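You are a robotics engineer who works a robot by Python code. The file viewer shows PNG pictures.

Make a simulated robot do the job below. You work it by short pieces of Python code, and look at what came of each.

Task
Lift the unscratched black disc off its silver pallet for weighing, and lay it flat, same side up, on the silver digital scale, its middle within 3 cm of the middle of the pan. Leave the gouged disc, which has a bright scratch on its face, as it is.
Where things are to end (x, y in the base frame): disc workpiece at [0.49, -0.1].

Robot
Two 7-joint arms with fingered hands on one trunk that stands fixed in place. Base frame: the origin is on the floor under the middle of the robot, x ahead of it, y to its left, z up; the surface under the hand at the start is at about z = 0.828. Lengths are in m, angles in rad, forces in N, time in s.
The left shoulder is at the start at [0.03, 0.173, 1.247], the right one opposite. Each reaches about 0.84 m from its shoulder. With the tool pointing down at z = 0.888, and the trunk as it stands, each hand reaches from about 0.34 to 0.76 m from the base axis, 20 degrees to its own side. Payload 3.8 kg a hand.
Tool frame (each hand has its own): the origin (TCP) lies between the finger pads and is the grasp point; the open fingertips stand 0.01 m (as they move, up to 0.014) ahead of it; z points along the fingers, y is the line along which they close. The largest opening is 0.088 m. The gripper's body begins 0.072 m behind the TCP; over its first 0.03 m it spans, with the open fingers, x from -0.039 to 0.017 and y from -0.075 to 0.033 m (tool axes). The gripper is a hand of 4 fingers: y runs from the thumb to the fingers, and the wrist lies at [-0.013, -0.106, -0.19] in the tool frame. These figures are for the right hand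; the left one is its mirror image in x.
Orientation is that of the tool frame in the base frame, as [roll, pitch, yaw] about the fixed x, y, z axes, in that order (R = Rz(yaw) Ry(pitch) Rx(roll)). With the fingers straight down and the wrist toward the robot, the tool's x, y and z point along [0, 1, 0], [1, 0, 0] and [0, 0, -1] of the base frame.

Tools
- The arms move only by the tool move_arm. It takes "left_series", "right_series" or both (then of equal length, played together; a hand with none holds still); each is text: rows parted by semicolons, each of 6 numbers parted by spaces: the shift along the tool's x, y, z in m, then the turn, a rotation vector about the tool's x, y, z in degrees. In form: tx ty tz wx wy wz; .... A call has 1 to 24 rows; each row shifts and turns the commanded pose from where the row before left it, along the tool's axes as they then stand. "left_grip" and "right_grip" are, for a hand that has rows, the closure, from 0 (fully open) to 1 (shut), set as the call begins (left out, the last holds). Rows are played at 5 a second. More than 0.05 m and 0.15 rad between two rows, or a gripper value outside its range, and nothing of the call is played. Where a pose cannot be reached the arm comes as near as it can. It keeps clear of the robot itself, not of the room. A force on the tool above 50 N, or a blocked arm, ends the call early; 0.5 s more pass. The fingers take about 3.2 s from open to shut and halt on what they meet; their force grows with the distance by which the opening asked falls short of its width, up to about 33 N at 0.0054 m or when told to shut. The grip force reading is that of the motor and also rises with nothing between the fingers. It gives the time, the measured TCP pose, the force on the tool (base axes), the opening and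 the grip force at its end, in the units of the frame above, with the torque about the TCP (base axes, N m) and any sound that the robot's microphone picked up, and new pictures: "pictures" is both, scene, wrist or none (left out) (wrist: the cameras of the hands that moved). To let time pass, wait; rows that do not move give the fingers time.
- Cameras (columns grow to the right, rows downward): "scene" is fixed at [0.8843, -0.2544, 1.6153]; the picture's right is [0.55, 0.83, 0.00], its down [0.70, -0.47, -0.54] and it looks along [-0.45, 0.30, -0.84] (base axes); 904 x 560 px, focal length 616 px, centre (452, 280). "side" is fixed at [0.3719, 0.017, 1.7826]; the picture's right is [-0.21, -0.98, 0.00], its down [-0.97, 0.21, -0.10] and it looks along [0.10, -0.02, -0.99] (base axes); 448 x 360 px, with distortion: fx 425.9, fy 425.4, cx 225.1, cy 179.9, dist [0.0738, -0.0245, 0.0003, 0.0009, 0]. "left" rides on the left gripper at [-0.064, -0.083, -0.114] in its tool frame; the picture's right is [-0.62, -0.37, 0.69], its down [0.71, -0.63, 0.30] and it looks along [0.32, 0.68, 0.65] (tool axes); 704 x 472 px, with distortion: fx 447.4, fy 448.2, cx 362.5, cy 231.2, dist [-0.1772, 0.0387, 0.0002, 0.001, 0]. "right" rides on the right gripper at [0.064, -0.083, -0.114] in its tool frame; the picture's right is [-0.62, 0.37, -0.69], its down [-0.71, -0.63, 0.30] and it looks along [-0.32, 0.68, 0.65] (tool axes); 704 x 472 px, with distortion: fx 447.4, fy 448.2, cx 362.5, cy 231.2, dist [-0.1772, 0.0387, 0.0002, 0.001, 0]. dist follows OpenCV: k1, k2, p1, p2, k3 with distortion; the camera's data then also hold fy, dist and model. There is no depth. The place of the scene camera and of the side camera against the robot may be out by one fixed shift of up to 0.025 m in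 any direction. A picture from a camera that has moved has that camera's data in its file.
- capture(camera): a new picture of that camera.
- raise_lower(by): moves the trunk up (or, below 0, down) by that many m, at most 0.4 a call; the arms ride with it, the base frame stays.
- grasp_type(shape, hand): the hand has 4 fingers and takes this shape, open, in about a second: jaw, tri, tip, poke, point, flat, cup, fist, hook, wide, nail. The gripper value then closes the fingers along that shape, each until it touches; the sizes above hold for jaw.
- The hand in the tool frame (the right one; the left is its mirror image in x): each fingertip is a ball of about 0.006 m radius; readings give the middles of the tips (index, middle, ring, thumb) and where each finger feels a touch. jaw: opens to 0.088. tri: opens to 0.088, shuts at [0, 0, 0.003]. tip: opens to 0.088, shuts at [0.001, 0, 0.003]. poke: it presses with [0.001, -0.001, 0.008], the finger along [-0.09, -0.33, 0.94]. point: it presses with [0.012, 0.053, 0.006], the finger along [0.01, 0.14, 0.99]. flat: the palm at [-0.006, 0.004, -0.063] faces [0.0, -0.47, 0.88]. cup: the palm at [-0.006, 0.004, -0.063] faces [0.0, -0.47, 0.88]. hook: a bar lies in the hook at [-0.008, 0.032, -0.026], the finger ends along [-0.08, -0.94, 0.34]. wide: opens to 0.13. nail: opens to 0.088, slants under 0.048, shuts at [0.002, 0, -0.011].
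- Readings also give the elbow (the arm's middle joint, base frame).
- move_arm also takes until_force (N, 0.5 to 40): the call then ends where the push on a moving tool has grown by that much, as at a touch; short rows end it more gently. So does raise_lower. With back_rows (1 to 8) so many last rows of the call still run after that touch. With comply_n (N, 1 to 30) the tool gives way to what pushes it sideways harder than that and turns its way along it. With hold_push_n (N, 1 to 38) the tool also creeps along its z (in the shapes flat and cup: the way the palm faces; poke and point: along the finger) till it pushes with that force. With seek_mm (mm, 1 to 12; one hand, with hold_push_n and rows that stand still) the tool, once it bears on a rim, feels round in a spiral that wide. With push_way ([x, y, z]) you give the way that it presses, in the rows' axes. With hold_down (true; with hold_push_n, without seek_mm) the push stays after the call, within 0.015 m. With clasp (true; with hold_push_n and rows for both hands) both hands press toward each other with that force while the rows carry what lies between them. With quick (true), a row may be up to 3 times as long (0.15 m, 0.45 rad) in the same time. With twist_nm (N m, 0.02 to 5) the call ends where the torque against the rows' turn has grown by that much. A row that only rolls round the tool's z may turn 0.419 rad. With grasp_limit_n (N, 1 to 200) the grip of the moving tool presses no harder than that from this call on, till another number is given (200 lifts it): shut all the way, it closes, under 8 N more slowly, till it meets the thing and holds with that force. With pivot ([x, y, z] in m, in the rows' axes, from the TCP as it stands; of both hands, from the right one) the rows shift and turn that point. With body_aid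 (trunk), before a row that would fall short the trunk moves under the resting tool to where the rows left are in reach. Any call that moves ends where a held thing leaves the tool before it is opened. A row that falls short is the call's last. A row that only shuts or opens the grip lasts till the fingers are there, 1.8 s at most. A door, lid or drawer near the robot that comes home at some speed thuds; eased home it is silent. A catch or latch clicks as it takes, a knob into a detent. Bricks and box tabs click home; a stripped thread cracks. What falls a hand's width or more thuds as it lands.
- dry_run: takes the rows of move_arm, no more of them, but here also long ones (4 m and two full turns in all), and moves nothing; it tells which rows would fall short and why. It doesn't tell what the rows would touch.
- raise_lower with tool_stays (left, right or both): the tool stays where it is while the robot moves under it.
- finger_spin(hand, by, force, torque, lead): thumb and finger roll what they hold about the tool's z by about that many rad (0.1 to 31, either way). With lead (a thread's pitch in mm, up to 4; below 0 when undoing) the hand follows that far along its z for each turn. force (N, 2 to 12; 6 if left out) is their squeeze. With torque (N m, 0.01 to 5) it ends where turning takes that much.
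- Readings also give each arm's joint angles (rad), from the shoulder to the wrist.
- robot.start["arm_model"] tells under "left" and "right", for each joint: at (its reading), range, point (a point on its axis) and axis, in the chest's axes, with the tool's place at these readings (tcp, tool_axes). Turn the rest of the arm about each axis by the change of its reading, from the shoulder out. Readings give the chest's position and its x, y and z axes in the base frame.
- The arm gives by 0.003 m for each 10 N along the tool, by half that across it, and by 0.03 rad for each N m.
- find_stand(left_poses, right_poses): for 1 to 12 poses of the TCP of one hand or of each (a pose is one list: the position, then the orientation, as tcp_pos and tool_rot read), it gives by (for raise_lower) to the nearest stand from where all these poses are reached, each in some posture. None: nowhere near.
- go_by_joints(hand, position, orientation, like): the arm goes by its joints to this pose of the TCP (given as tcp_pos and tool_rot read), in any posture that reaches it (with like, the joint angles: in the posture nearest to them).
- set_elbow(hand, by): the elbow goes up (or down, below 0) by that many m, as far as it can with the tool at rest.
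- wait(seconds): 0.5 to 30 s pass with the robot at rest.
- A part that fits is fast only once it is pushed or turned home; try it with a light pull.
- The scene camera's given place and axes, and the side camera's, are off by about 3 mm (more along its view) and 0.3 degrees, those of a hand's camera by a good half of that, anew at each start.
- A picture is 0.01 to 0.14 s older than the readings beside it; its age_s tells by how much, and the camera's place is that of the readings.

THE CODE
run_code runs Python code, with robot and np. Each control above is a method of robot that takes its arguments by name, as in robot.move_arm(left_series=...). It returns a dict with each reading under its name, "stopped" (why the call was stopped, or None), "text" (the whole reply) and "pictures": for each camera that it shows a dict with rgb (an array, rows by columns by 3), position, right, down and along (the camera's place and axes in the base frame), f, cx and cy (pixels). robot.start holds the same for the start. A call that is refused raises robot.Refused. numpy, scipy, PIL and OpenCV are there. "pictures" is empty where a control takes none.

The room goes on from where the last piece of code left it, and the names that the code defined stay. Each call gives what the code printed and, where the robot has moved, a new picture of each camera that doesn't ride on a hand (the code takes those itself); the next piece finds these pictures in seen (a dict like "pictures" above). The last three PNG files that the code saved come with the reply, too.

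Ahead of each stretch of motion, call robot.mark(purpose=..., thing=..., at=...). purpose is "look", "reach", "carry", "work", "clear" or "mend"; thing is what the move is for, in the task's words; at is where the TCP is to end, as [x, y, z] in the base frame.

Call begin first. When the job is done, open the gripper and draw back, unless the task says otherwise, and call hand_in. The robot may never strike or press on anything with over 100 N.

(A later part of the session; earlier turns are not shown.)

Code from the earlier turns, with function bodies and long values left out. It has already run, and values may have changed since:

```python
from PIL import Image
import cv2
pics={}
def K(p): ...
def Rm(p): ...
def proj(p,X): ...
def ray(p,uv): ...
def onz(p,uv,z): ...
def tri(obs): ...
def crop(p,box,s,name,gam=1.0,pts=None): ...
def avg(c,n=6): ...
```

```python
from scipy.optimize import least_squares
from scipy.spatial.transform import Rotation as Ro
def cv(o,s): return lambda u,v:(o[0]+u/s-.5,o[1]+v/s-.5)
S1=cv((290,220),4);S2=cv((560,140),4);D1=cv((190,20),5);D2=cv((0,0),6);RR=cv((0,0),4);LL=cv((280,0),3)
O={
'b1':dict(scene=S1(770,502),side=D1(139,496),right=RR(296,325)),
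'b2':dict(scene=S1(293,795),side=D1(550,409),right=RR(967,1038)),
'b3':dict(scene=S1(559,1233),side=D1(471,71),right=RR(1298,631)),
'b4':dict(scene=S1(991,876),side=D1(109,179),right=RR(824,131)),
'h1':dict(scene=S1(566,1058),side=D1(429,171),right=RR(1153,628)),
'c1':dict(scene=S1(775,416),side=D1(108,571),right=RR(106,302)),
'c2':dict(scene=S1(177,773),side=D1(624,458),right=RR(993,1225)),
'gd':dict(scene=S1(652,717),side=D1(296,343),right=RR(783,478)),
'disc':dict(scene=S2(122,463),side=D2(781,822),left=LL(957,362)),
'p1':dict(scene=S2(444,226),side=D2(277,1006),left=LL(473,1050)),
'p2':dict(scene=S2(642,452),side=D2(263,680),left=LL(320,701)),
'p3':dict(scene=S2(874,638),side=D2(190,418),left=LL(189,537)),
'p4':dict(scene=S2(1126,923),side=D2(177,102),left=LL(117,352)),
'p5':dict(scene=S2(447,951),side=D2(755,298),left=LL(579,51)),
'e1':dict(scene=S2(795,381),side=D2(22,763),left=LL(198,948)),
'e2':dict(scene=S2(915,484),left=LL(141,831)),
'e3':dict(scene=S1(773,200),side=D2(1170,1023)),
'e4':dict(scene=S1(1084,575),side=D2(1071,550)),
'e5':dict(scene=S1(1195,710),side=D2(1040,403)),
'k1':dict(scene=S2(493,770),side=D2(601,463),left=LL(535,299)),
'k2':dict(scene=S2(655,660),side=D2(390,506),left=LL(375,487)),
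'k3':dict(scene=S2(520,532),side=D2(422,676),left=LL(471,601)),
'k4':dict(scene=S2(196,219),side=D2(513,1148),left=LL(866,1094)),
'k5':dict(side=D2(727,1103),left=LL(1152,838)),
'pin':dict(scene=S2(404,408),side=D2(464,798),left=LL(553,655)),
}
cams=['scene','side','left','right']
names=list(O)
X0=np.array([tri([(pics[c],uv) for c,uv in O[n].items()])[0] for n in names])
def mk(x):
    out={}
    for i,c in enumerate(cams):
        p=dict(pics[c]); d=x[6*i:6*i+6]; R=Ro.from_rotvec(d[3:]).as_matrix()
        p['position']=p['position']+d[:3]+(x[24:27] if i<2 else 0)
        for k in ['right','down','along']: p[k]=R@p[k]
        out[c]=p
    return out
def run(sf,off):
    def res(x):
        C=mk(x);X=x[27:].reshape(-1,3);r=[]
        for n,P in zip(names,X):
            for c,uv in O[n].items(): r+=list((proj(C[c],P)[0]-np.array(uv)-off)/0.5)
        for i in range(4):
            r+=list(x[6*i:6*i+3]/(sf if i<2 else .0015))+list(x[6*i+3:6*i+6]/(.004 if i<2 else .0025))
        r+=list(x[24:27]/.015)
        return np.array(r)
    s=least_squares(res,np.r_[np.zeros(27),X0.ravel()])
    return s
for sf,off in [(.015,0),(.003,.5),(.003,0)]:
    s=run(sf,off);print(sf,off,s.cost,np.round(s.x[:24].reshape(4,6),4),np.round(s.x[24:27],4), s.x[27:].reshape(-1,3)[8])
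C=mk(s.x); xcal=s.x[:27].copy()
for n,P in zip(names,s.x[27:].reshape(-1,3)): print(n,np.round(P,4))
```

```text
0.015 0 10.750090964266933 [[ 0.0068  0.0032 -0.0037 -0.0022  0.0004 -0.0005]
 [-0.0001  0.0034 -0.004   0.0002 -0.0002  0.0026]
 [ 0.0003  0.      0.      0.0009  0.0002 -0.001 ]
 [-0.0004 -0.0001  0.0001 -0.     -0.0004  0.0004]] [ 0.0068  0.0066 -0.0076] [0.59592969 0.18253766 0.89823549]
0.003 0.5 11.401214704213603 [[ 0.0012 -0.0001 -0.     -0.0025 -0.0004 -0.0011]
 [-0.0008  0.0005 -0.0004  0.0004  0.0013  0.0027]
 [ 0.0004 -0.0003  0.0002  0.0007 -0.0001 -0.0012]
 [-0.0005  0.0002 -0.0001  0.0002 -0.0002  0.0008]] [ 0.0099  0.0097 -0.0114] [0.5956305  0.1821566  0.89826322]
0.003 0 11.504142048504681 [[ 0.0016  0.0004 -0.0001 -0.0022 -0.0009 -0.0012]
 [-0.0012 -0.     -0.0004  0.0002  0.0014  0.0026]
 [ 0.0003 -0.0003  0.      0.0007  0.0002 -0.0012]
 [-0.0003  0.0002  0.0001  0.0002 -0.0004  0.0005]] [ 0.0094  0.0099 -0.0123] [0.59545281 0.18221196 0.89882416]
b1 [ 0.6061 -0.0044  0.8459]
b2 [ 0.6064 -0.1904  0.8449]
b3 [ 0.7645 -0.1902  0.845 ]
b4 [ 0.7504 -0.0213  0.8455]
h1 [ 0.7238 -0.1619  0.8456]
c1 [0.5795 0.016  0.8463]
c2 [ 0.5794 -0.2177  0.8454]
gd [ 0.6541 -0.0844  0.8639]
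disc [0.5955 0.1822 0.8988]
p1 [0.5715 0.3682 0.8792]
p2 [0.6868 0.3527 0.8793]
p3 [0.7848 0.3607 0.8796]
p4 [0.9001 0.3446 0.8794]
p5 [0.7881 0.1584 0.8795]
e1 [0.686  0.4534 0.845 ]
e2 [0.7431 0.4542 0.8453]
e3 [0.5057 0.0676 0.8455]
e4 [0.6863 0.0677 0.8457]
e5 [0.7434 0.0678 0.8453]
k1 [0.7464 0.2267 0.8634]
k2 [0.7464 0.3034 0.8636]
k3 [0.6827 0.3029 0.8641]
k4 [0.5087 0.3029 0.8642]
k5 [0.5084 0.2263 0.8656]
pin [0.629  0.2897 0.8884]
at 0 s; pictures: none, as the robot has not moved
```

```python
L4=cv((464,0),4); A6=cv((500,170),6); D8=cv((70,70),8)
outer={'left':[L4(*q) for q in [(700,64),(560,80),(430,125),(300,207),(170,360),(110,490),(94,600),(120,740),(200,865),(310,937),(545,975),(720,935),(875,852),(850,88),(950,137)]],
 'scene':[A6(*q) for q in [(520,246),(400,257),(260,335),(190,500),(255,660),(395,768),(455,793),(660,810),(820,720),(893,560),(870,450),(760,320),(650,267)]],
 'side':[D8(*q) for q in [(480,232),(168,540),(260,320),(700,320),(785,570),(655,785),(260,755)]]}
bore={'left':[L4(*q) for q in [(560,383),(480,405),(430,465),(423,520),(455,573),(510,591),(590,567),(645,500),(652,450),(620,397)]],
 'scene':[A6(*q) for q in [(540,448),(480,465),(461,510),(490,562),(550,582),(605,563),(626,520),(600,468)]]}
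def res(x):
    r=[]
    for dct,R in [(outer,x[3]),(bore,x[4])]:
        for c,uv in dct.items():
            P=onz(C[c],uv,x[2]); r+=list(np.linalg.norm(P[:,:2]-x[:2],axis=1)-R)
    return np.array(r)
f=least_squares(res,[.595,.182,.899,.08,.018]);print(f.x,np.std(f.fun))
dc=f.x[:3];Ro_=f.x[3];Ri=f.x[4]
# lower edges
for c,uv,R in [('left',[L4(*q) for q in [(560,1011),(700,995),(420,997),(820,955)]],Ro_),('left',[L4(*q) for q in [(600,440),(520,462),(478,515),(466,560)]],Ri),('scene',[A6(*q) for q in [(520,497),(570,505),(600,535)]],Ri),('scene',[A6(*q) for q in [(550,857),(440,838),(760,808)]],Ro_)]:
    g=least_squares(lambda z:np.linalg.norm(onz(C[c],uv,z[0])[:,:2]-dc[:2],axis=1)-R,[.88]);print(c,g.x)
# scale
for a,b in [((268,118),(390,936)),((297,162),(400,990)),((125,191),(527,907)),((153,236),(538,961))]:
    pass
print(tri([(C['scene'],S1(268,118)),(C['side'],D1(401,989))]))
print(tri([(C['scene'],S1(297,162)),(C['side'],D1(390,936))]))
print(tri([(C['scene'],S1(153,236)),(C['side'],D1(527,907))]))
print(tri([(C['scene'],S1(125,191)),(C['side'],D1(538,961))]))
print('H',tri([(C['scene'],S1(505,512)),(C['side'],D1(332,565)),(C['right'],RR(396,787))]))
for z in [.85,.855,.86]:
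  print(z)
  print(np.round(onz(C['scene'],[S1(*q) for q in [(450,130),(640,385),(200,122),(100,440),(220,650),(360,660)]],z),4))
  print(np.round(onz(C['side'],[D1(*q) for q in [(200,660),(270,960),(480,1003),(600,680),(570,550),(450,493)]],z),4))
  print(np.round(onz(C['right'],[RR(*q) for q in [(50,548),(330,580),(700,960),(760,1245)]],z),4))
```

```text
[0.59579621 0.18277474 0.89904774 0.07974085 0.01865731] 0.0005693769812428181
left [0.87847529]
left [0.87938086]
scene [0.88049934]
scene [0.87856058]
(array([ 0.37089593, -0.06968105,  0.84609108]), [array([0., 0.]), array([ 0., -0.])])
(array([ 0.39415108, -0.07021066,  0.8456736 ]), [array([0.1, 0. ]), array([ 0.1, -0. ])])
(array([ 0.39414645, -0.13032815,  0.84673667]), [array([-0.2,  0. ]), array([-0.1, -0. ])])
(array([ 0.37045822, -0.12973785,  0.84607905]), [array([-0.2,  0. ]), array([-0.1, -0. ])])
H (array([ 0.55874439, -0.08164865,  0.84406517]), [array([-0.1,  0.3]), array([0.2, 0.2]), array([-0.3, -1.1])])
0.85
[[ 0.4159 -0.0168  0.85  ]
 [ 0.5454 -0.0175  0.85  ]
 [ 0.3611 -0.0927  0.85  ]
 [ 0.4607 -0.1843  0.85  ]
 [ 0.552  -0.1866  0.85  ]
 [ 0.5804 -0.1502  0.85  ]]
[[ 0.5292 -0.0151  0.85  ]
 [ 0.3949 -0.0169  0.85  ]
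 [ 0.3581 -0.101   0.85  ]
 [ 0.4837 -0.1833  0.85  ]
 [ 0.5425 -0.1837  0.85  ]
 [ 0.5785 -0.1382  0.85  ]]
[[ 0.54   -0.0173  0.85  ]
 [ 0.5735 -0.0481  0.85  ]
 [ 0.5739 -0.141   0.85  ]
 [ 0.5417 -0.183   0.85  ]]
0.855
[[ 0.4191 -0.0183  0.855 ]
 [ 0.5478 -0.019   0.855 ]
 [ 0.3647 -0.0937  0.855 ]
 [ 0.4635 -0.1847  0.855 ]
 [ 0.5543 -0.187   0.855 ]
 [ 0.5825 -0.1508  0.855 ]]
[[ 0.5284 -0.0149  0.855 ]
 [ 0.3948 -0.0167  0.855 ]
 [ 0.3582 -0.1003  0.855 ]
 [ 0.4832 -0.1822  0.855 ]
 [ 0.5417 -0.1825  0.855 ]
 [ 0.5774 -0.1373  0.855 ]]
[[ 0.5379 -0.019   0.855 ]
 [ 0.5709 -0.0493  0.855 ]
 [ 0.5712 -0.1406  0.855 ]
 [ 0.5395 -0.182   0.855 ]]
0.86
[[ 0.4222 -0.0198  0.86  ]
 [ 0.5501 -0.0205  0.86  ]
 [ 0.3682 -0.0947  0.86  ]
 [ 0.4664 -0.1851  0.86  ]
 [ 0.5566 -0.1874  0.86  ]
 [ 0.5846 -0.1514  0.86  ]]
[[ 0.5276 -0.0147  0.86  ]
 [ 0.3947 -0.0164  0.86  ]
 [ 0.3583 -0.0996  0.86  ]
 [ 0.4826 -0.1811  0.86  ]
 [ 0.5408 -0.1814  0.86  ]
 [ 0.5764 -0.1364  0.86  ]]
[[ 0.5358 -0.0207  0.86  ]
 [ 0.5682 -0.0504  0.86  ]
 [ 0.5686 -0.1403  0.86  ]
 [ 0.5374 -0.1809  0.86  ]]
at 0 s; pictures: none, as the robot has not moved
```

```python
def pose(r,h='right'):
    return np.array(r[h+'_tcp_pos'],float),Ro.from_euler('xyz',r[h+'_tool_rot']).as_matrix()
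def Rdown(th):
    th=np.radians(th); y=np.array([np.cos(th),np.sin(th),0]); z=np.array([0,0,-1.]); return np.c_[np.cross(y,z),y,z]
def rows(p0,R0,poses):
    out=[]
    for p,R in poses:
        t=R0.T@(p-p0); w=np.degrees(Ro.from_matrix(R0.T@R).as_rotvec())
        out.append(' '.join(f'{v:.5f}' for v in t)+' '+' '.join(f'{v:.4f}' for v in w)); p0,R0=p,R
    return '; '.join(out)
p0,R0=pose(robot.start)
crop(pics['right'],(220,150,620,472),3,'a.png',0.55,pts=proj(C['right'],p0+np.array(robot.start['right_fingertips'])@R0.T))
pl,Rl=pose(robot.start,'left')
crop(pics['scene'],(540,0,720,160),6,'b.png',0.55,pts=proj(C['scene'],pl+np.array(robot.start['left_fingertips'])@Rl.T))
crop(pics['scene'],(190,80,360,340),4,'c.png',0.55,pts=proj(C['scene'],p0+np.array(robot.start['right_fingertips'])@R0.T))
print('handle top',tri([(C['scene'],S2(490,522)),(C['left'],LL(467,548))]),tri([(C['side'],D2(535,1117)),(C['left'],LL(873,1028))]))
for th in [40,50,60,75]:
    R=Rdown(th); g=np.r_[dc[:2],0.891]+R[:,1]*.049; t=np.array([.48,-.1,.858])+R[:,1]*.049
    up=np.array([0,0,.05])
    d=robot.dry_run(right_series=rows(p0,R0,[(g+up,R),(g,R),(g+up,R),(t+up*1.5,R),(t,R)]))
    print(th,d['text'])
```

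```text
handle top (array([0.6794803 , 0.28780621, 0.88109813]), [array([ 2. , -0.8]), array([ 3.4, -0.7])]) (array([0.51736528, 0.29238353, 0.86698701]), [array([-0., -0.]), array([ 0.1, -0. ])])
40 right hand would fall short: row 2 (row 2: the arm is stretched; short by 0.048 m and 0.0 rad; another posture of the arm reaches the last pose; with body_aid the robot looks for a place from which the rows are in reach)
right fingertips at the last pose, as now bent (base frame): [[0.551, -0.033, 0.855], [0.561, -0.043, 0.854], [0.57, -0.054, 0.857], [0.479, -0.1, 0.857]]
50 right hand would fall short: row 1, 2, 3 (row 1: the arm is stretched; short by 0.006 m and 0.017 rad; another posture of the arm reaches the last pose; with body_aid the robot looks for a place from which the rows are in reach)
right fingertips at the last pose, as now bent (base frame): [[0.538, -0.021, 0.855], [0.55, -0.029, 0.854], [0.561, -0.038, 0.857], [0.479, -0.1, 0.857]]
60 right hand would fall short: row 1, 2, 3 (row 1: the arm is stretched; short by 0.013 m and 0.035 rad; another posture of the arm reaches the last pose; with body_aid the robot looks for a place from which the rows are in reach)
right fingertips at the last pose, as now bent (base frame): [[0.524, -0.012, 0.855], [0.537, -0.018, 0.854], [0.549, -0.025, 0.857], [0.479, -0.1, 0.856]]
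75 right hand would fall short: row 1, 2, 3 (row 1: the arm is stretched; short by 0.025 m and 0.07 rad; another posture of the arm reaches the last pose; with body_aid the robot looks for a place from which the rows are in reach)
right fingertips at the last pose, as now bent (base frame): [[0.5, -0.004, 0.855], [0.514, -0.006, 0.854], [0.527, -0.01, 0.857], [0.479, -0.1, 0.857]]
at 0 s; pictures: scene, side, a.png, b.png, c.png
```

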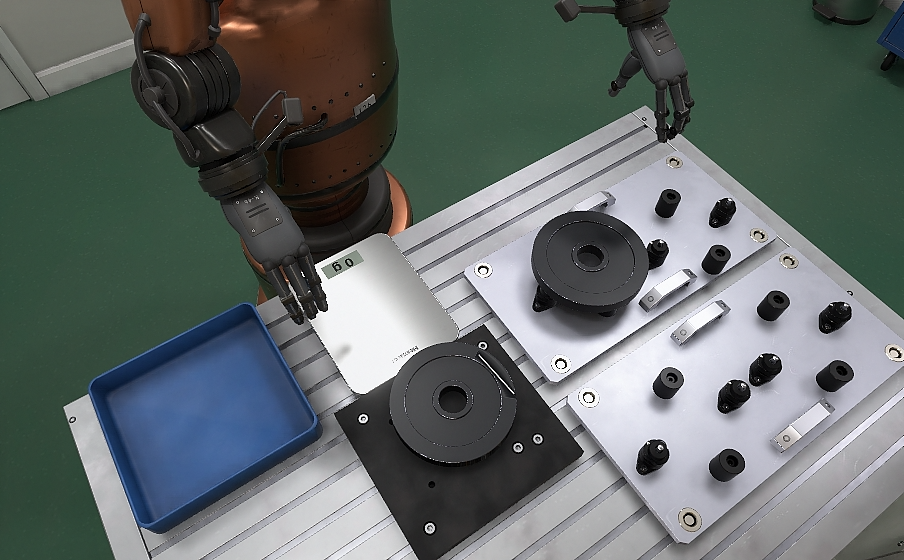

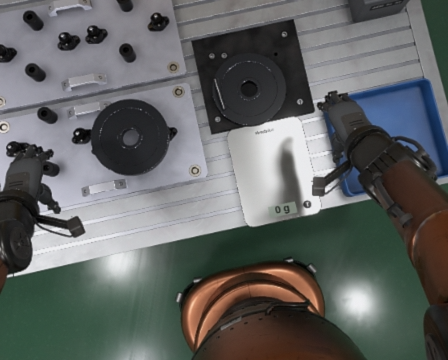

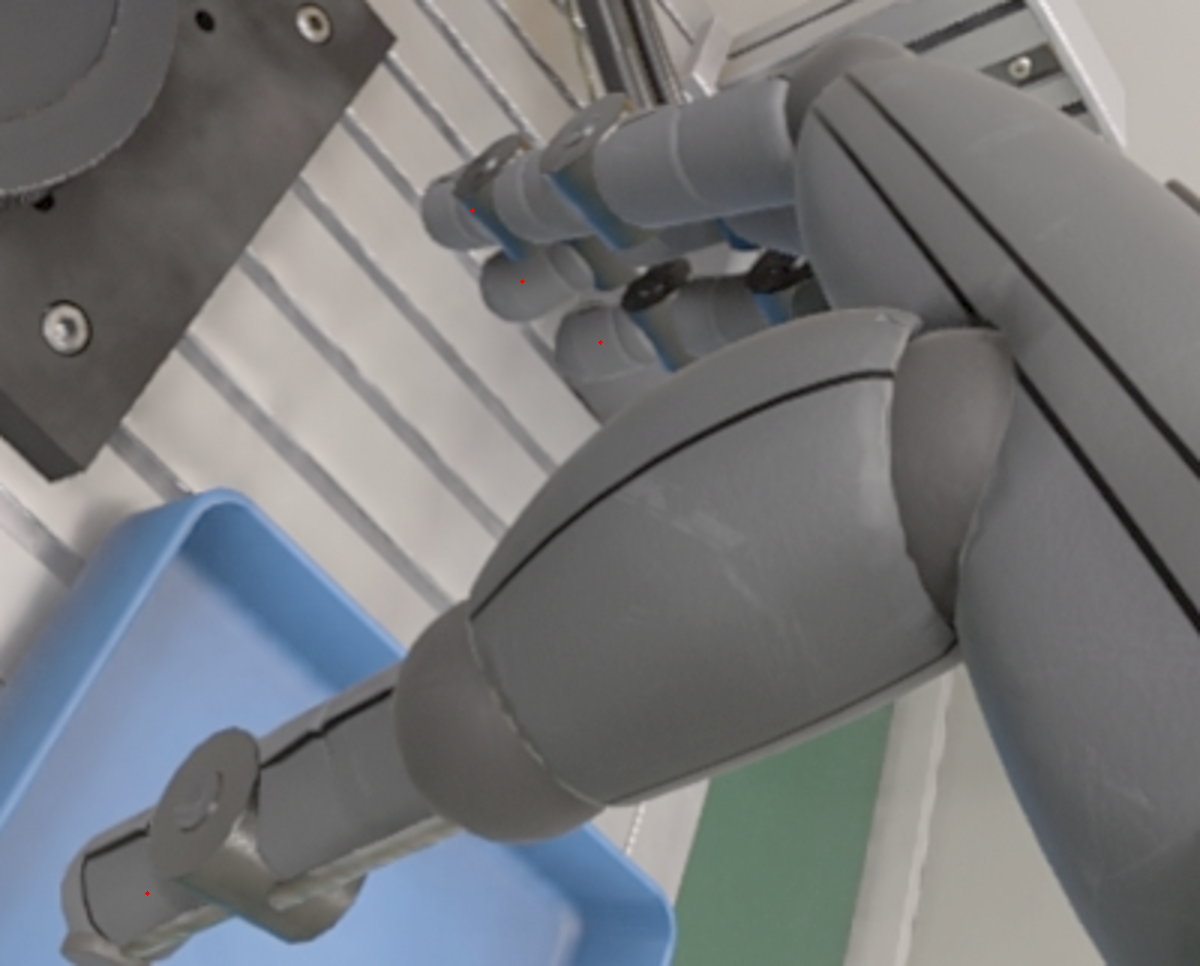

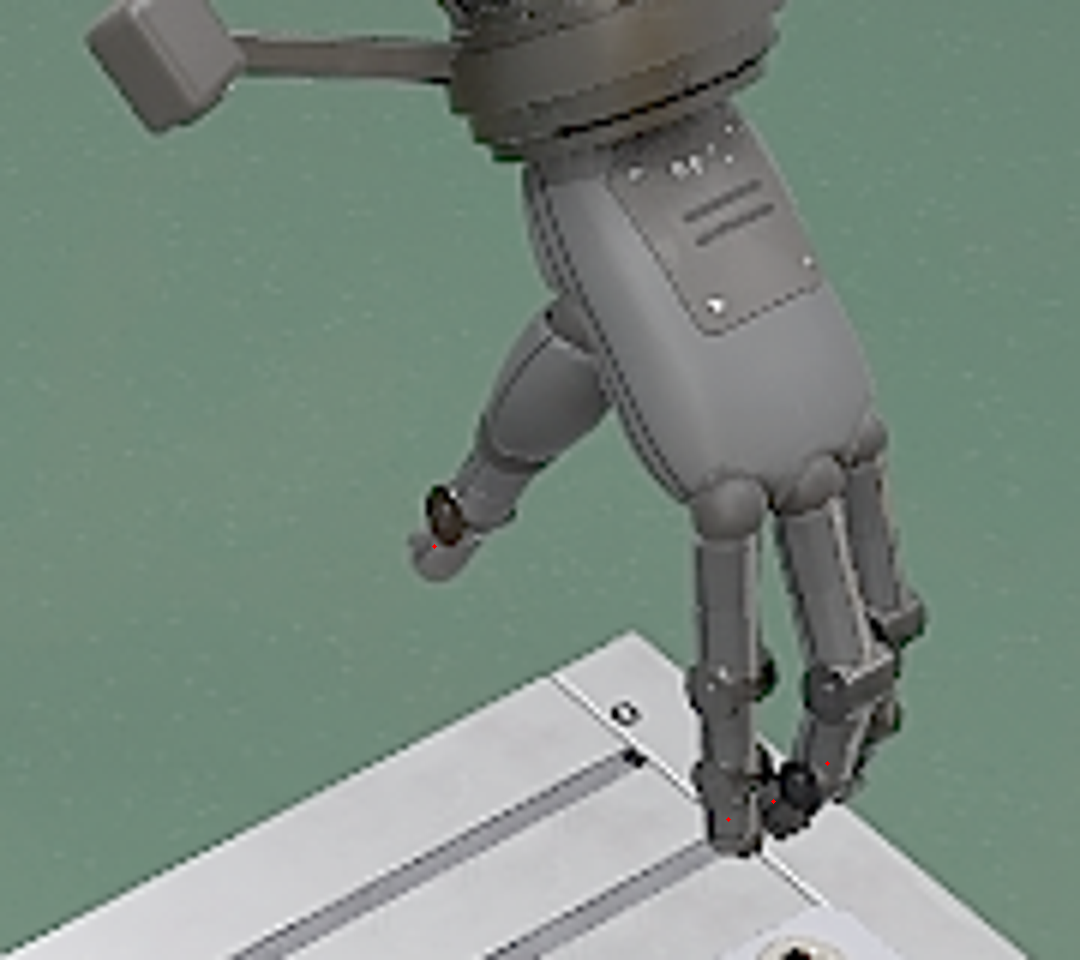

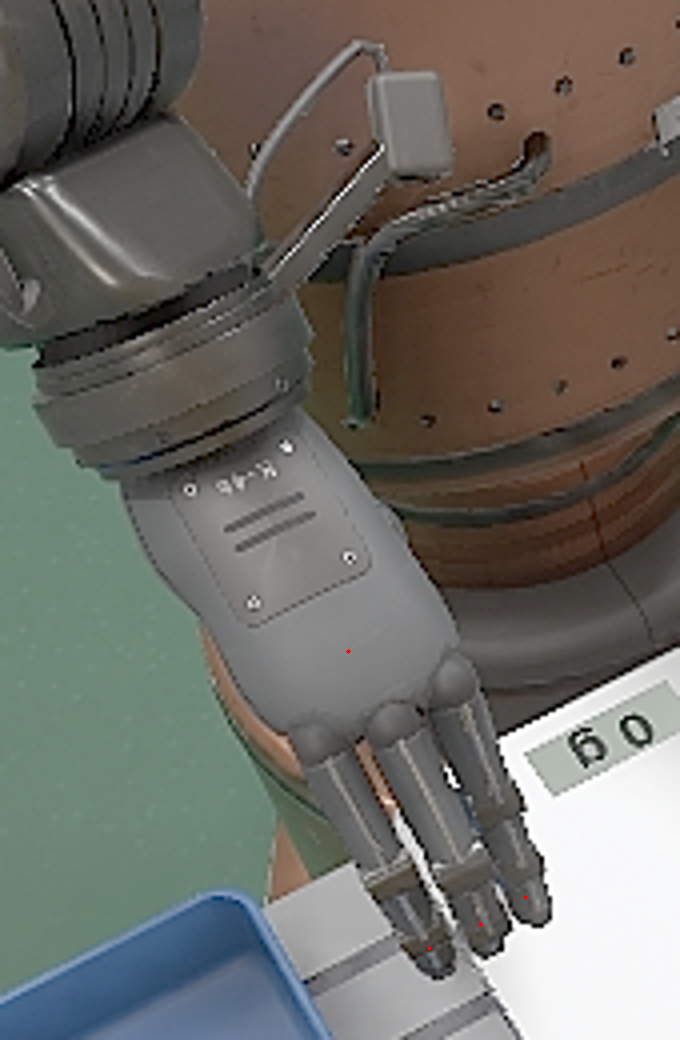

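```python
B6=cv((540,0),6)
for n,a,b in [('ip',(420,420),B6(468,517)),('mcp',(340,385),B6(510,455)),('base',(178,295),B6(585,335))]:
    X,e=tri([(C['left'],a),(C['scene'],b)]);print(n,np.round(Rl.T@(X-pl),4),e)
for th,th2 in [(-20,-50),(-35,-55),(-50,-50)]:
    R=Rdown(th);R2=Rdown(th2); g=np.r_[dc[:2],0.891]+R[:,1]*.049; t=np.array([.48,-.1,.858])+R2[:,1]*.049
    up=np.array([0,0,.05])
    pr=np.array([.47,-.34,1.05])
    d=robot.dry_run(left_series=rows(pl,Rl,[(g+up,R),(g,R),(g+up,R),(t+up*1.5,R2),(t,R2)]),right_series=rows(p0,R0,[(p0,R0)]*3+[(pr,R0)]*2))
    print(th,d['text'])
```

```text
ip [-0.0003 -0.0427 -0.0123] [array([ 0.5, -0.1]), array([ 0.1, -0. ])]
mcp [-0.0021 -0.0341 -0.0372] [array([ 6.3, -1.9]), array([ 1. , -0.9])]
base [-0.007  -0.021  -0.0789] [array([ 8.7, -2.9]), array([ 0.8, -1.4])]
-20 every row is in reach
left fingertips at the last pose, as now bent (base frame): [[0.539, -0.178, 0.855], [0.55, -0.17, 0.854], [0.561, -0.161, 0.857], [0.479, -0.099, 0.856]]
right fingertips at the last pose, as now bent (base frame): [[0.518, -0.334, 1.048], [0.519, -0.348, 1.047], [0.519, -0.362, 1.05], [0.419, -0.339, 1.049]]
-35 every row is in reach
left fingertips at the last pose, as now bent (base frame): [[0.532, -0.183, 0.855], [0.544, -0.176, 0.854], [0.555, -0.167, 0.857], [0.479, -0.099, 0.856]]
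right fingertips at the last pose, as now bent (base frame): [[0.518, -0.334, 1.048], [0.519, -0.348, 1.047], [0.519, -0.362, 1.05], [0.419, -0.339, 1.049]]
-50 every row is in reach
left fingertips at the last pose, as now bent (base frame): [[0.539, -0.178, 0.855], [0.55, -0.17, 0.854], [0.561, -0.161, 0.857], [0.479, -0.099, 0.856]]
right fingertips at the last pose, as now bent (base frame): [[0.518, -0.334, 1.048], [0.519, -0.348, 1.047], [0.519, -0.362, 1.05], [0.419, -0.339, 1.049]]
at 0 s; pictures: scene, side
```

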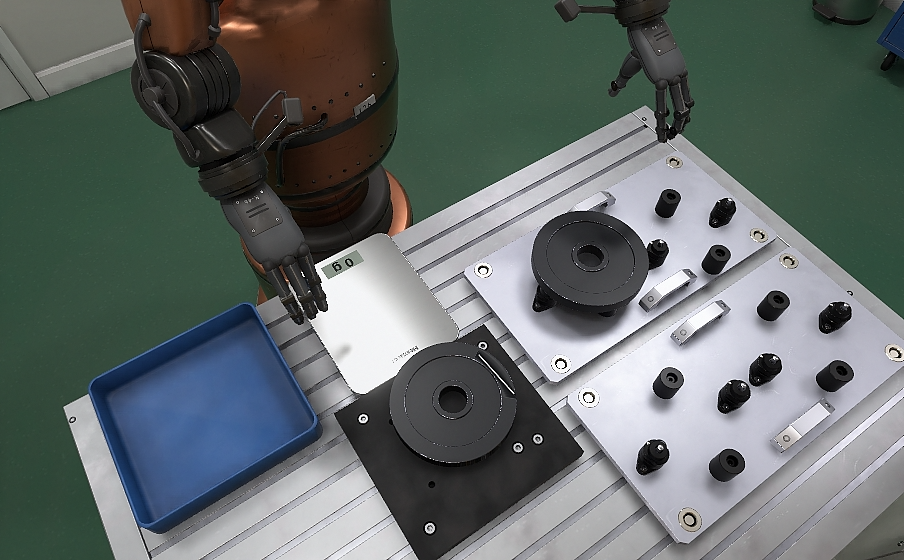

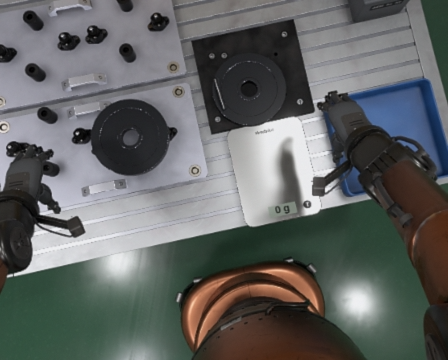

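```python
from scipy.spatial.transform import Slerp
def ease(n): 
    t=np.arange(1,n+1)/n; return t*t*(3-2*t)
def bez(P,s):
    P=[np.array(p,float) for p in P]
    while len(P)>1: P=[a*(1-s)+b*s for a,b in zip(P[:-1],P[1:])]
    return P[0]
def path(P,Ra,Rb,n):
    sl=Slerp([0,1],Ro.from_matrix([Ra,Rb]))
    return [(bez(P,s),sl(s).as_matrix()) for s in ease(n)]
Rg=Rdown(-50)
G=np.r_[dc[:2],0.891]-Rg@np.array([-.0015,-.048,0])
H=G.copy();H[2]=.928
robot.mark(purpose='reach',thing='unscratched black disc',at=G.tolist())
r=robot.move_arm(left_series=rows(pl,Rl,path([pl,H+[0,0,.08],H],Rl,Rg,11)),left_grip=0.1,pictures='both')
print(r['text']);print(H)
cmdp,cmdR=H.copy(),Rg
def circ(c,R,n=40): 
    a=np.linspace(0,2*np.pi,n,endpoint=False); return np.array(c)+np.c_[R*np.cos(a),R*np.sin(a),0*a]
w=r['pictures']['left']
crop(w,(0,0,704,472),2,'a.png',0.55,pts=proj(w,np.r_[circ(dc,Ro_),circ(dc,Ri,20)]))
```

```text
time: 2.6
left_tcp_pos: [0.6275, 0.1471, 0.927]
left_tool_rot: [-3.14, 0.004, 0.701]
left_force: [-0.8, 0.5, 0.0]
left_moment: [0.0, 0.02, 0.04]
left_finger_gap: 0.0812
left_grip_force: 0.1
left_shape: jaw
left_fingertips: [[-0.0051, 0.046, 0.0039], [0.0089, 0.0464, 0.0034], [0.0234, 0.0457, -0.0004], [0.0004, -0.0458, 0.0023]]
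left_joint angles: [0.508, 1.297, 0.627, 1.155, -0.651, 0.499, -0.815]
left_elbow: [0.3184, 0.3209, 1.2566]
right_tcp_pos: [0.496, -0.1848, 1.0387]
right_tool_rot: [3.141, 0.0, 1.571]
right_force: [0.8, 0.1, 0.6]
right_moment: [-0.02, -0.04, 0.0]
right_finger_gap: 0.0877
right_grip_force: 0.1
right_shape: jaw
right_fingertips: [[0.0052, 0.0489, 0.002], [-0.0082, 0.0488, 0.0034], [-0.023, 0.0499, 0.0003], [0.0001, -0.0499, 0.001]]
right_joint angles: [-0.602, 0.791, -0.84, 2.14, -0.639, -0.337, 0.696]
right_elbow: [0.2472, -0.1352, 1.4842]
left joints allow a turn about the tool's z of: [0.524, -2.443]
trunk travel left (down, up): [-0.254, 0.336]
chest position: [0.0002, -0.0001, 1.2482]
chest axes: [[1.0, 0.0, -0.0004], [0.0, 1.0, -0.0001], [0.0004, 0.0001, 1.0]]
[0.62779908 0.14696878 0.928     ]
at 3 s; pictures: scene, side, a.png
```

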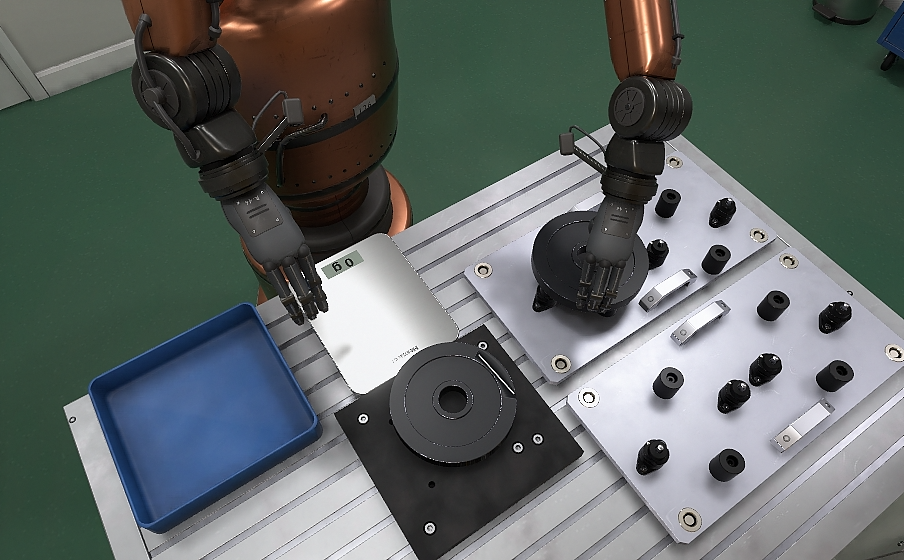

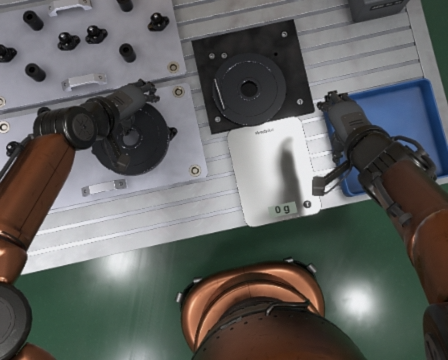

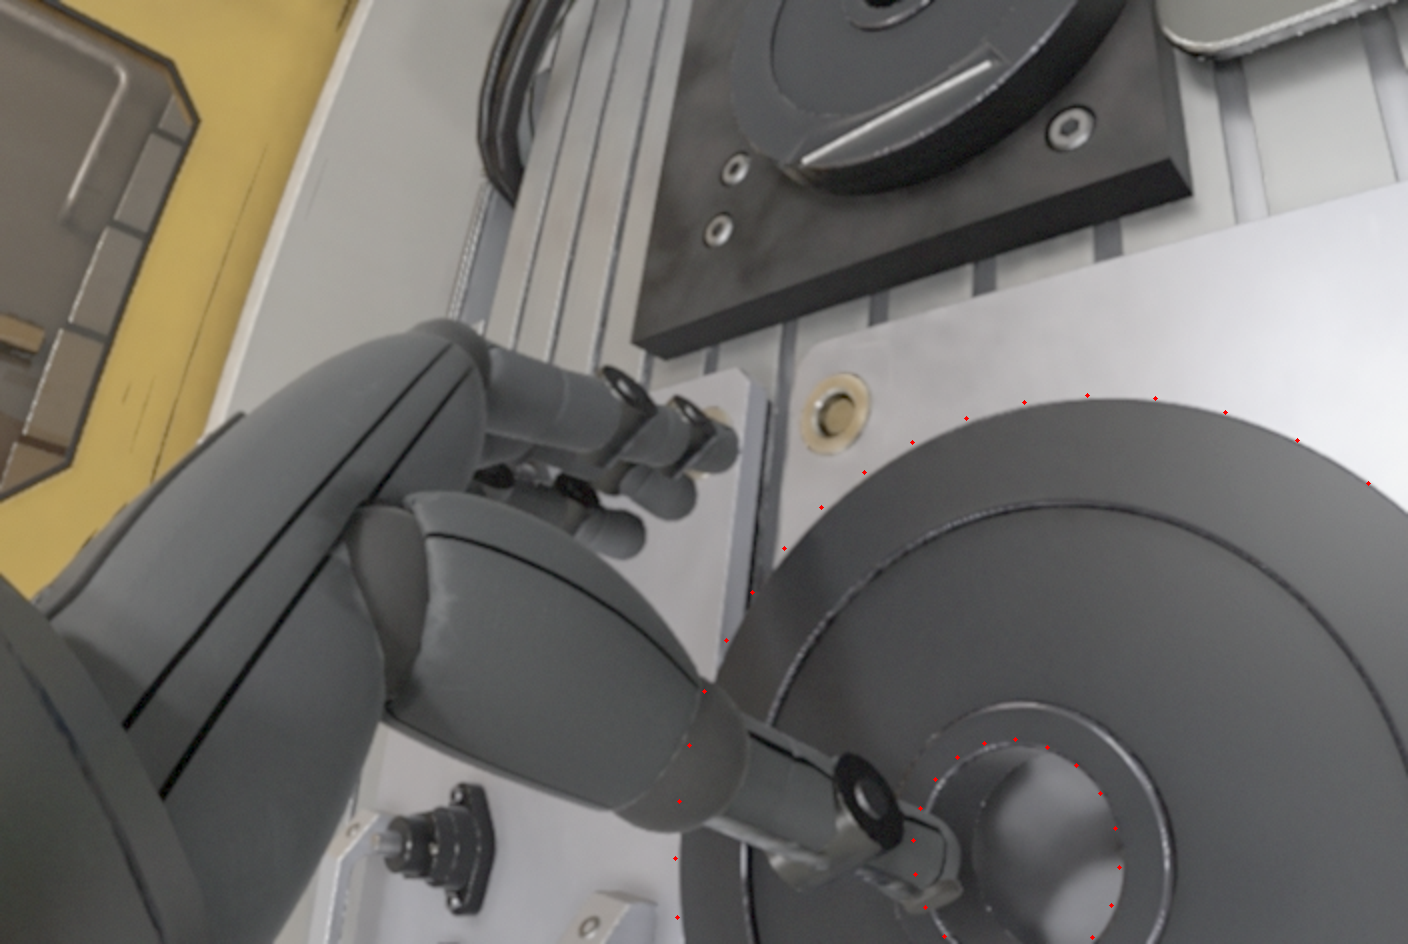

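```python
G2=G+[-.0005,.0003,.001]
r=robot.move_arm(left_series=rows(cmdp,cmdR,path([cmdp,G2],Rg,Rg,4)),until_force=8)
print(r['stopped'],r['left_tcp_pos'],r['left_force'])
if r['stopped'] is None and r['left_tcp_pos'][2]<.894:
    cmdp=G2.copy()
    r=robot.move_arm(left_series='0 0 0 0 0 0',left_grip=1.0,pictures='wrist')
    print(r['text'])
    w=r['pictures']['left']
else:
    print(r['text']); w=robot.capture(camera='left')['pictures']['left']
crop(w,(0,0,704,472),2,'a.png',0.55,pts=proj(w,np.r_[circ(dc,Ro_),circ(dc,Ri,20)]))
```

```text
None [0.6266, 0.1468, 0.8915] [0.5, -0.2, 0.6]
time: 6.5
left_tcp_pos: [0.6264, 0.1468, 0.8916]
left_tool_rot: [-3.139, 0.004, 0.699]
left_force: [-0.1, -0.5, 1.1]
left_mean force: [0.18, -0.47, 0.13]
left_moment: [-0.02, -0.03, -0.07]
left_finger_gap: 0.0484
left_grip_force: 32.9
left_shape: jaw
left_fingertips: [[-0.0044, 0.0345, 0.0033], [0.01, 0.0341, 0.0025], [0.0222, 0.0306, 0.0003], [-0.0009, -0.0335, 0.0025]]
left_touch: [[-0.0047, 0.0324, 0.0033], [0.0099, 0.031, 0.0033], [0.0214, 0.0283, 0.0003], [0.0001, -0.0301, 0.0031]]
left_joint angles: [0.515, 1.382, 0.623, 1.091, -0.658, 0.483, -0.864]
left_elbow: [0.3202, 0.3175, 1.2283]
right_tcp_pos: [0.496, -0.1848, 1.0387]
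right_tool_rot: [3.141, 0.0, 1.571]
right_force: [-0.1, -1.5, -0.6]
right_mean force: [0.14, 0.05, 0.11]
right_moment: [0.0, -0.01, 0.01]
right_finger_gap: 0.0877
right_grip_force: 0.1
right_shape: jaw
right_fingertips: [[0.0052, 0.0489, 0.002], [-0.0082, 0.0488, 0.0034], [-0.023, 0.0499, 0.0003], [0.0001, -0.0499, 0.001]]
right_joint angles: [-0.602, 0.791, -0.84, 2.14, -0.639, -0.337, 0.696]
right_elbow: [0.2472, -0.1352, 1.4842]
left joints allow a turn about the tool's z of: [0.524, -2.443]
trunk travel left (down, up): [-0.254, 0.336]
chest position: [0.0002, -0.0001, 1.2482]
chest axes: [[1.0, 0.0, -0.0004], [0.0, 1.0, 0.0], [0.0004, 0.0, 1.0]]
at 6 s; pictures: scene, side, a.png
```

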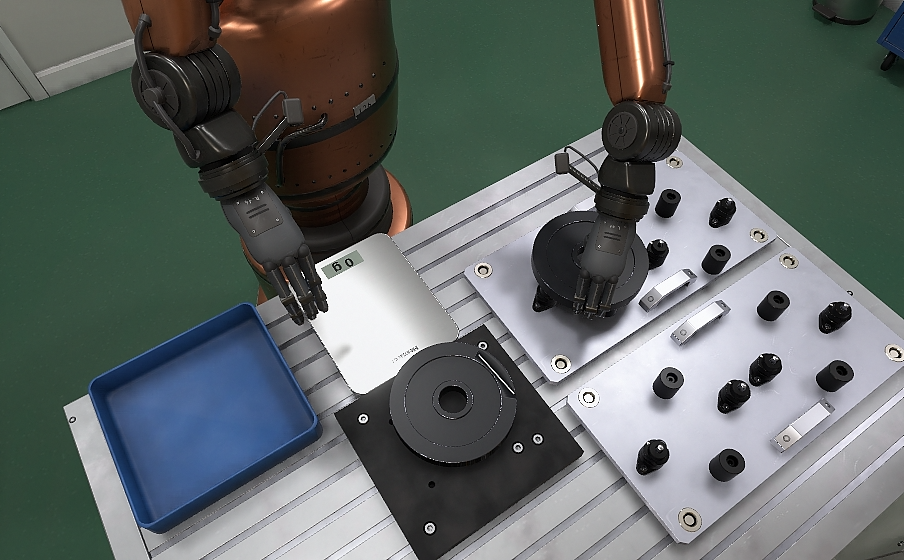

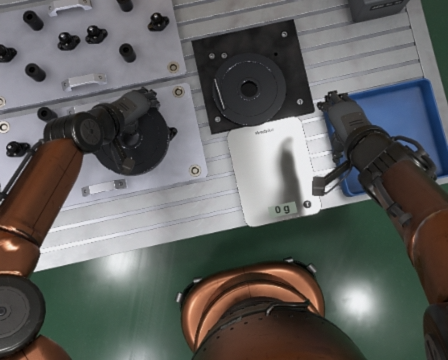

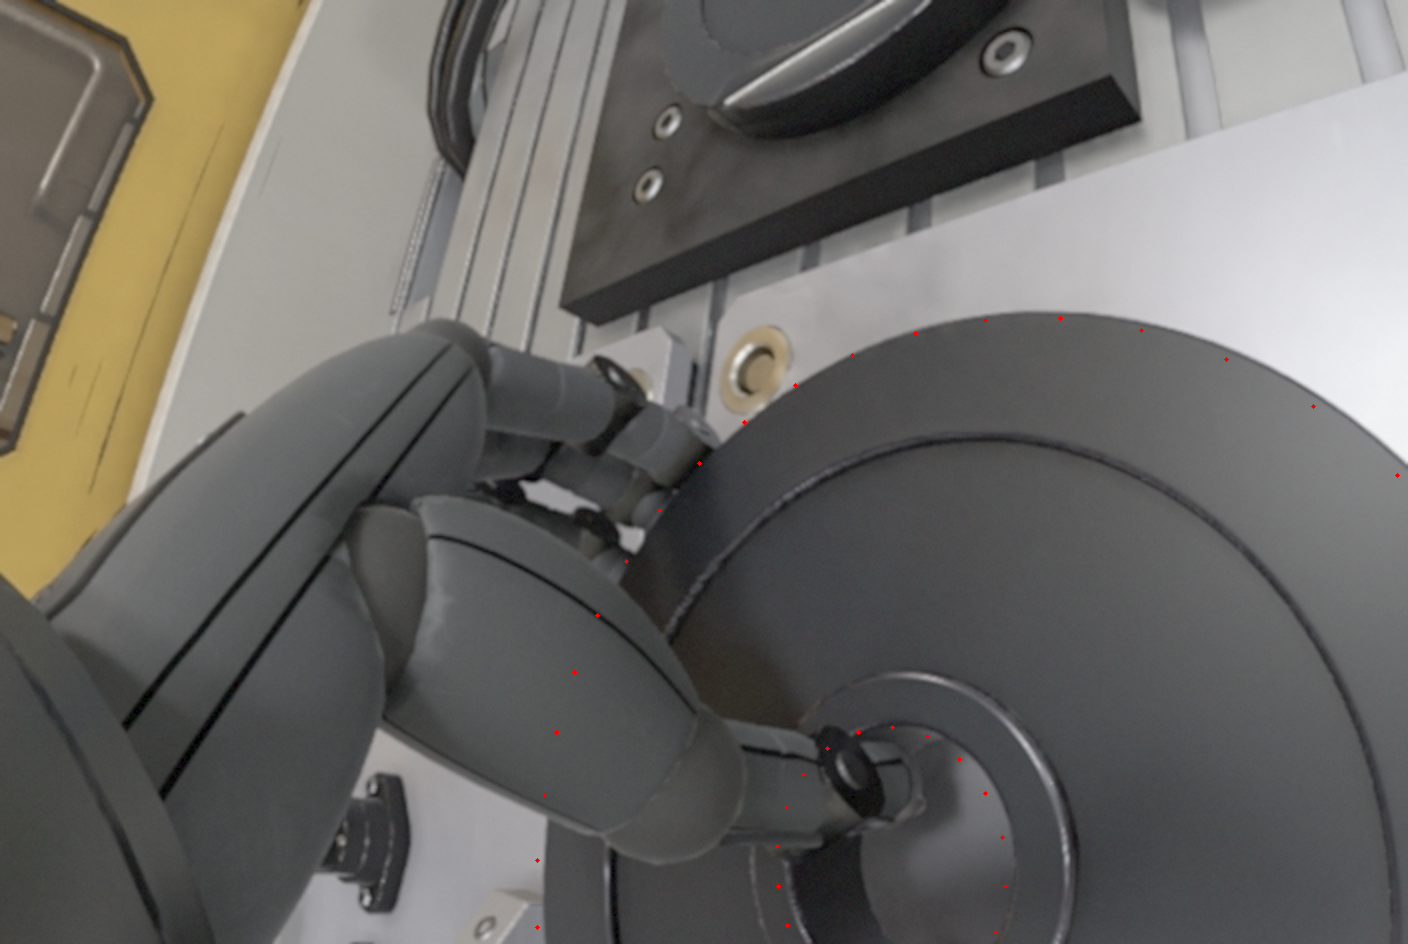

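```python
w_grasp=w; pg,Rgm=pose(r,'left')
T=np.array([.482,-.1,.859])-Rg@np.array([-.0015,-.048,0])
robot.mark(purpose='carry',thing='unscratched black disc',at=T.tolist())
U=cmdp+[0,0,.03]
r=robot.move_arm(left_series=rows(cmdp,cmdR,path([cmdp,U],Rg,Rg,7)),pictures='wrist')
print(r['text']);cmdp=U
w=r['pictures']['left']; p,R=pose(r,'left')
def held(P,p,R): return (P-pg)@Rgm@R.T+p
crop(w,(0,0,704,472),2,'a.png',0.55,pts=proj(w,held(np.r_[circ(dc,Ro_),circ(dc,Ri,20)],p,R)))
```

```text
time: 8.9
left_tcp_pos: [0.6261, 0.1495, 0.9221]
left_tool_rot: [3.141, -0.002, 0.696]
left_force: [-0.1, 0.4, -8.8]
left_moment: [-0.31, -0.28, 0.03]
left_finger_gap: 0.0455
left_grip_force: 33.3
left_shape: jaw
left_fingertips: [[-0.0051, 0.0344, 0.004], [0.01, 0.0341, 0.0025], [0.0222, 0.0306, 0.0003], [-0.0002, -0.0326, 0.0027]]
left_touch: [[-0.0049, 0.0323, 0.0042], [0.0088, 0.0309, 0.0025], [0.0218, 0.0282, -0.0001], [0.0003, -0.0296, 0.002]]
left_joint angles: [0.515, 1.302, 0.621, 1.166, -0.646, 0.483, -0.833]
left_elbow: [0.3167, 0.3242, 1.2527]
right_tcp_pos: [0.4954, -0.1832, 1.0371]
right_tool_rot: [-3.141, 0.0, 1.571]
right_force: [0.1, -1.5, -0.2]
right_moment: [0.01, -0.01, -0.02]
right_finger_gap: 0.0877
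right_grip_force: 0.1
right_shape: jaw
right_fingertips: [[0.0052, 0.0489, 0.002], [-0.0082, 0.0488, 0.0034], [-0.023, 0.0499, 0.0003], [0.0001, -0.0499, 0.001]]
right_joint angles: [-0.604, 0.791, -0.841, 2.142, -0.639, -0.337, 0.696]
right_elbow: [0.247, -0.1336, 1.4814]
left joints allow a turn about the tool's z of: [0.524, -2.443]
trunk travel left (down, up): [-0.254, 0.336]
chest position: [0.0018, 0.0002, 1.2473]
chest axes: [[1.0, 0.0, -0.0011], [0.0, 1.0, -0.0003], [0.0011, 0.0003, 1.0]]
at 9 s; pictures: scene, side, a.png
```

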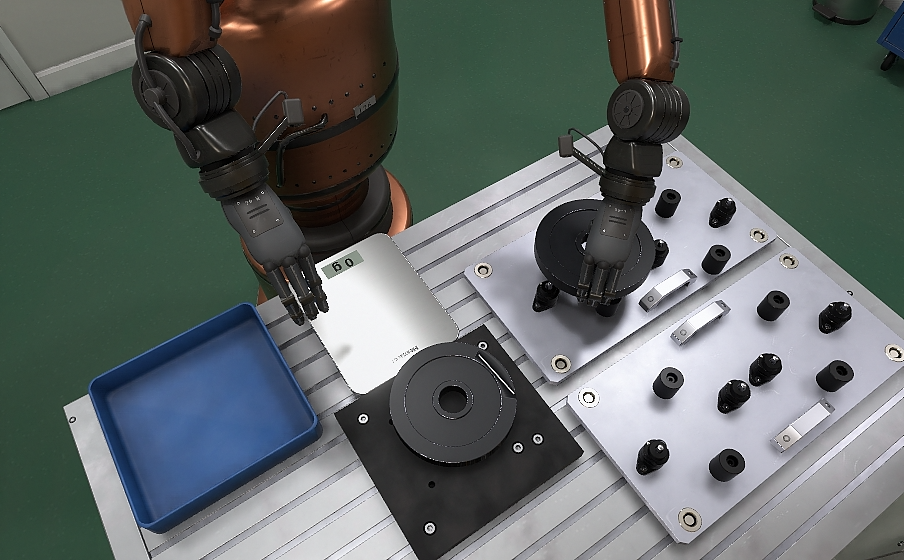

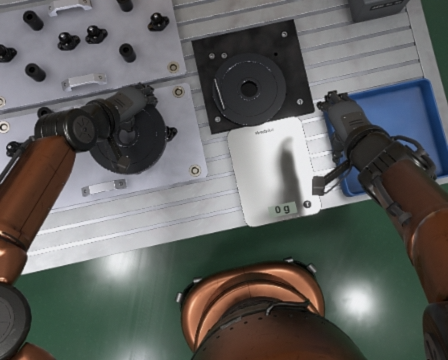

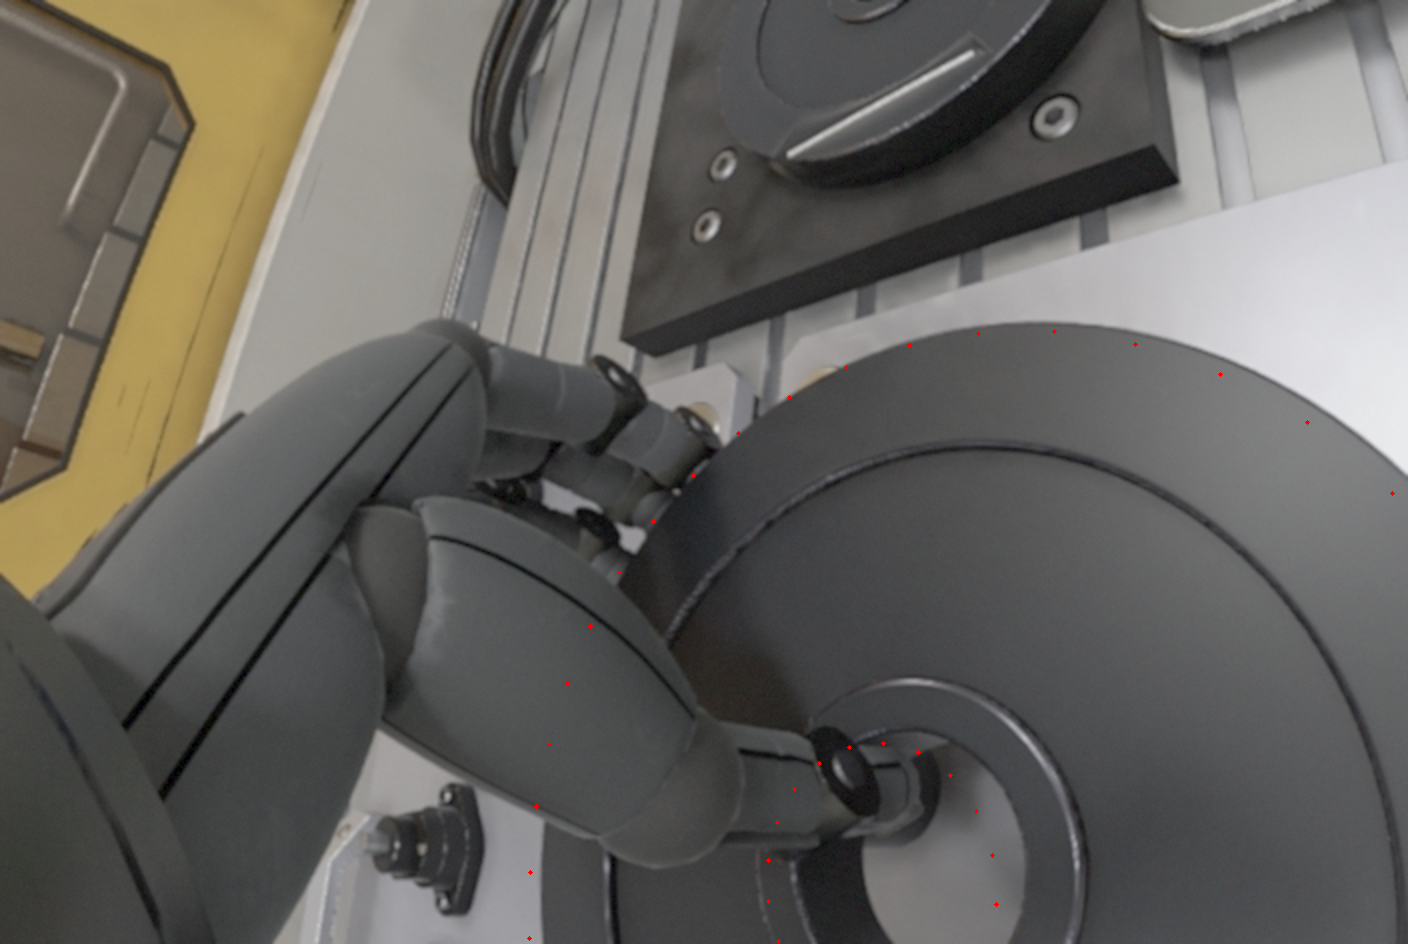

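```python
TH=T.copy();TH[2]=.882
n=18
Lp=path([cmdp,cmdp+[-.03,-.07,.03],TH+[0,0,.075],TH],Rg,Rg,n)
pr=p0+[0,-.135,0]
Rp=path([p0,pr],R0,R0,11)+[(pr,R0)]*(n-11)
print(np.round([q[0] for q in Lp],3))
r=robot.move_arm(left_series=rows(cmdp,cmdR,Lp),right_series=rows(p0,R0,Rp),pictures='wrist')
print(r['text']);cmdp=TH
w=r['pictures']['left']; p,R=pose(r,'left')
crop(w,(0,0,704,472),2,'a.png',0.55,pts=proj(w,held(np.r_[circ(dc,Ro_),circ(dc,Ri,20)],p,R)))
def fixed(c):
    q=dict(C[c]);q['rgb']=robot.capture(camera=c)['pictures'][c]['rgb'];return q
sc=fixed('scene')
crop(sc,(290,200,540,440),5,'b.png',0.6,pts=proj(sc,held(np.r_[circ(dc,Ro_),circ(dc,Ri,20)],p,R)))
print(held(dc,p,R))
```

```text
[[ 0.626  0.145  0.923]
 [ 0.624  0.14   0.925]
 [ 0.62   0.13   0.928]
 [ 0.614  0.115  0.932]
 [ 0.606  0.095  0.936]
 [ 0.596  0.07   0.939]
 [ 0.584  0.042  0.942]
 [ 0.572  0.011  0.943]
 [ 0.559 -0.021  0.941]
 [ 0.548 -0.05   0.938]
 [ 0.537 -0.077  0.933]
 [ 0.528 -0.099  0.925]
 [ 0.522 -0.115  0.916]
 [ 0.518 -0.126  0.907]
 [ 0.515 -0.132  0.897]
 [ 0.514 -0.135  0.889]
 [ 0.514 -0.136  0.884]
 [ 0.514 -0.136  0.882]]
time: 13.4
left_tcp_pos: [0.5133, -0.1359, 0.8802]
left_tool_rot: [3.141, -0.002, 0.696]
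left_force: [0.4, 0.4, -8.8]
left_moment: [-0.32, -0.29, 0.0]
left_finger_gap: 0.0443
left_grip_force: 33.0
left_shape: jaw
left_fingertips: [[-0.0046, 0.0349, 0.0042], [0.0094, 0.0341, 0.0036], [0.0245, 0.0306, 0.0], [-0.0002, -0.0326, 0.0027]]
left_touch: [[-0.0046, 0.0318, 0.0046], [0.009, 0.0306, 0.0033], [0.0229, 0.0282, -0.0005], [0.001, -0.0303, 0.0021]]
left_joint angles: [-0.363, 1.368, -0.044, 1.464, -0.424, -0.136, -0.154]
left_elbow: [0.3327, 0.0774, 1.3173]
right_tcp_pos: [0.4942, -0.3196, 1.0388]
right_tool_rot: [-3.141, 0.0, 1.571]
right_force: [0.2, -0.2, 0.2]
right_moment: [-0.02, 0.01, 0.04]
right_finger_gap: 0.0877
right_grip_force: 0.1
right_shape: jaw
right_fingertips: [[0.0052, 0.0489, 0.002], [-0.0082, 0.0488, 0.0034], [-0.023, 0.0499, 0.0003], [0.0001, -0.0499, 0.001]]
right_joint angles: [-0.133, 0.632, -0.682, 2.014, -1.11, -0.332, 0.787]
right_elbow: [0.2413, -0.2529, 1.478]
left joints allow a turn about the tool's z of: [1.222, -1.222]
right joints allow a turn about the tool's z of: [3.665, -5.585]
trunk travel left (down, up): [-0.254, 0.336]
chest position: [-0.0005, -0.0007, 1.2476]
chest axes: [[1.0, 0.0, -0.0009], [0.0, 1.0, 0.0002], [0.0009, -0.0002, 1.0]]
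[ 0.48275516 -0.09984405  0.88749545]
at 13 s; pictures: scene, side, a.png, b.png
```

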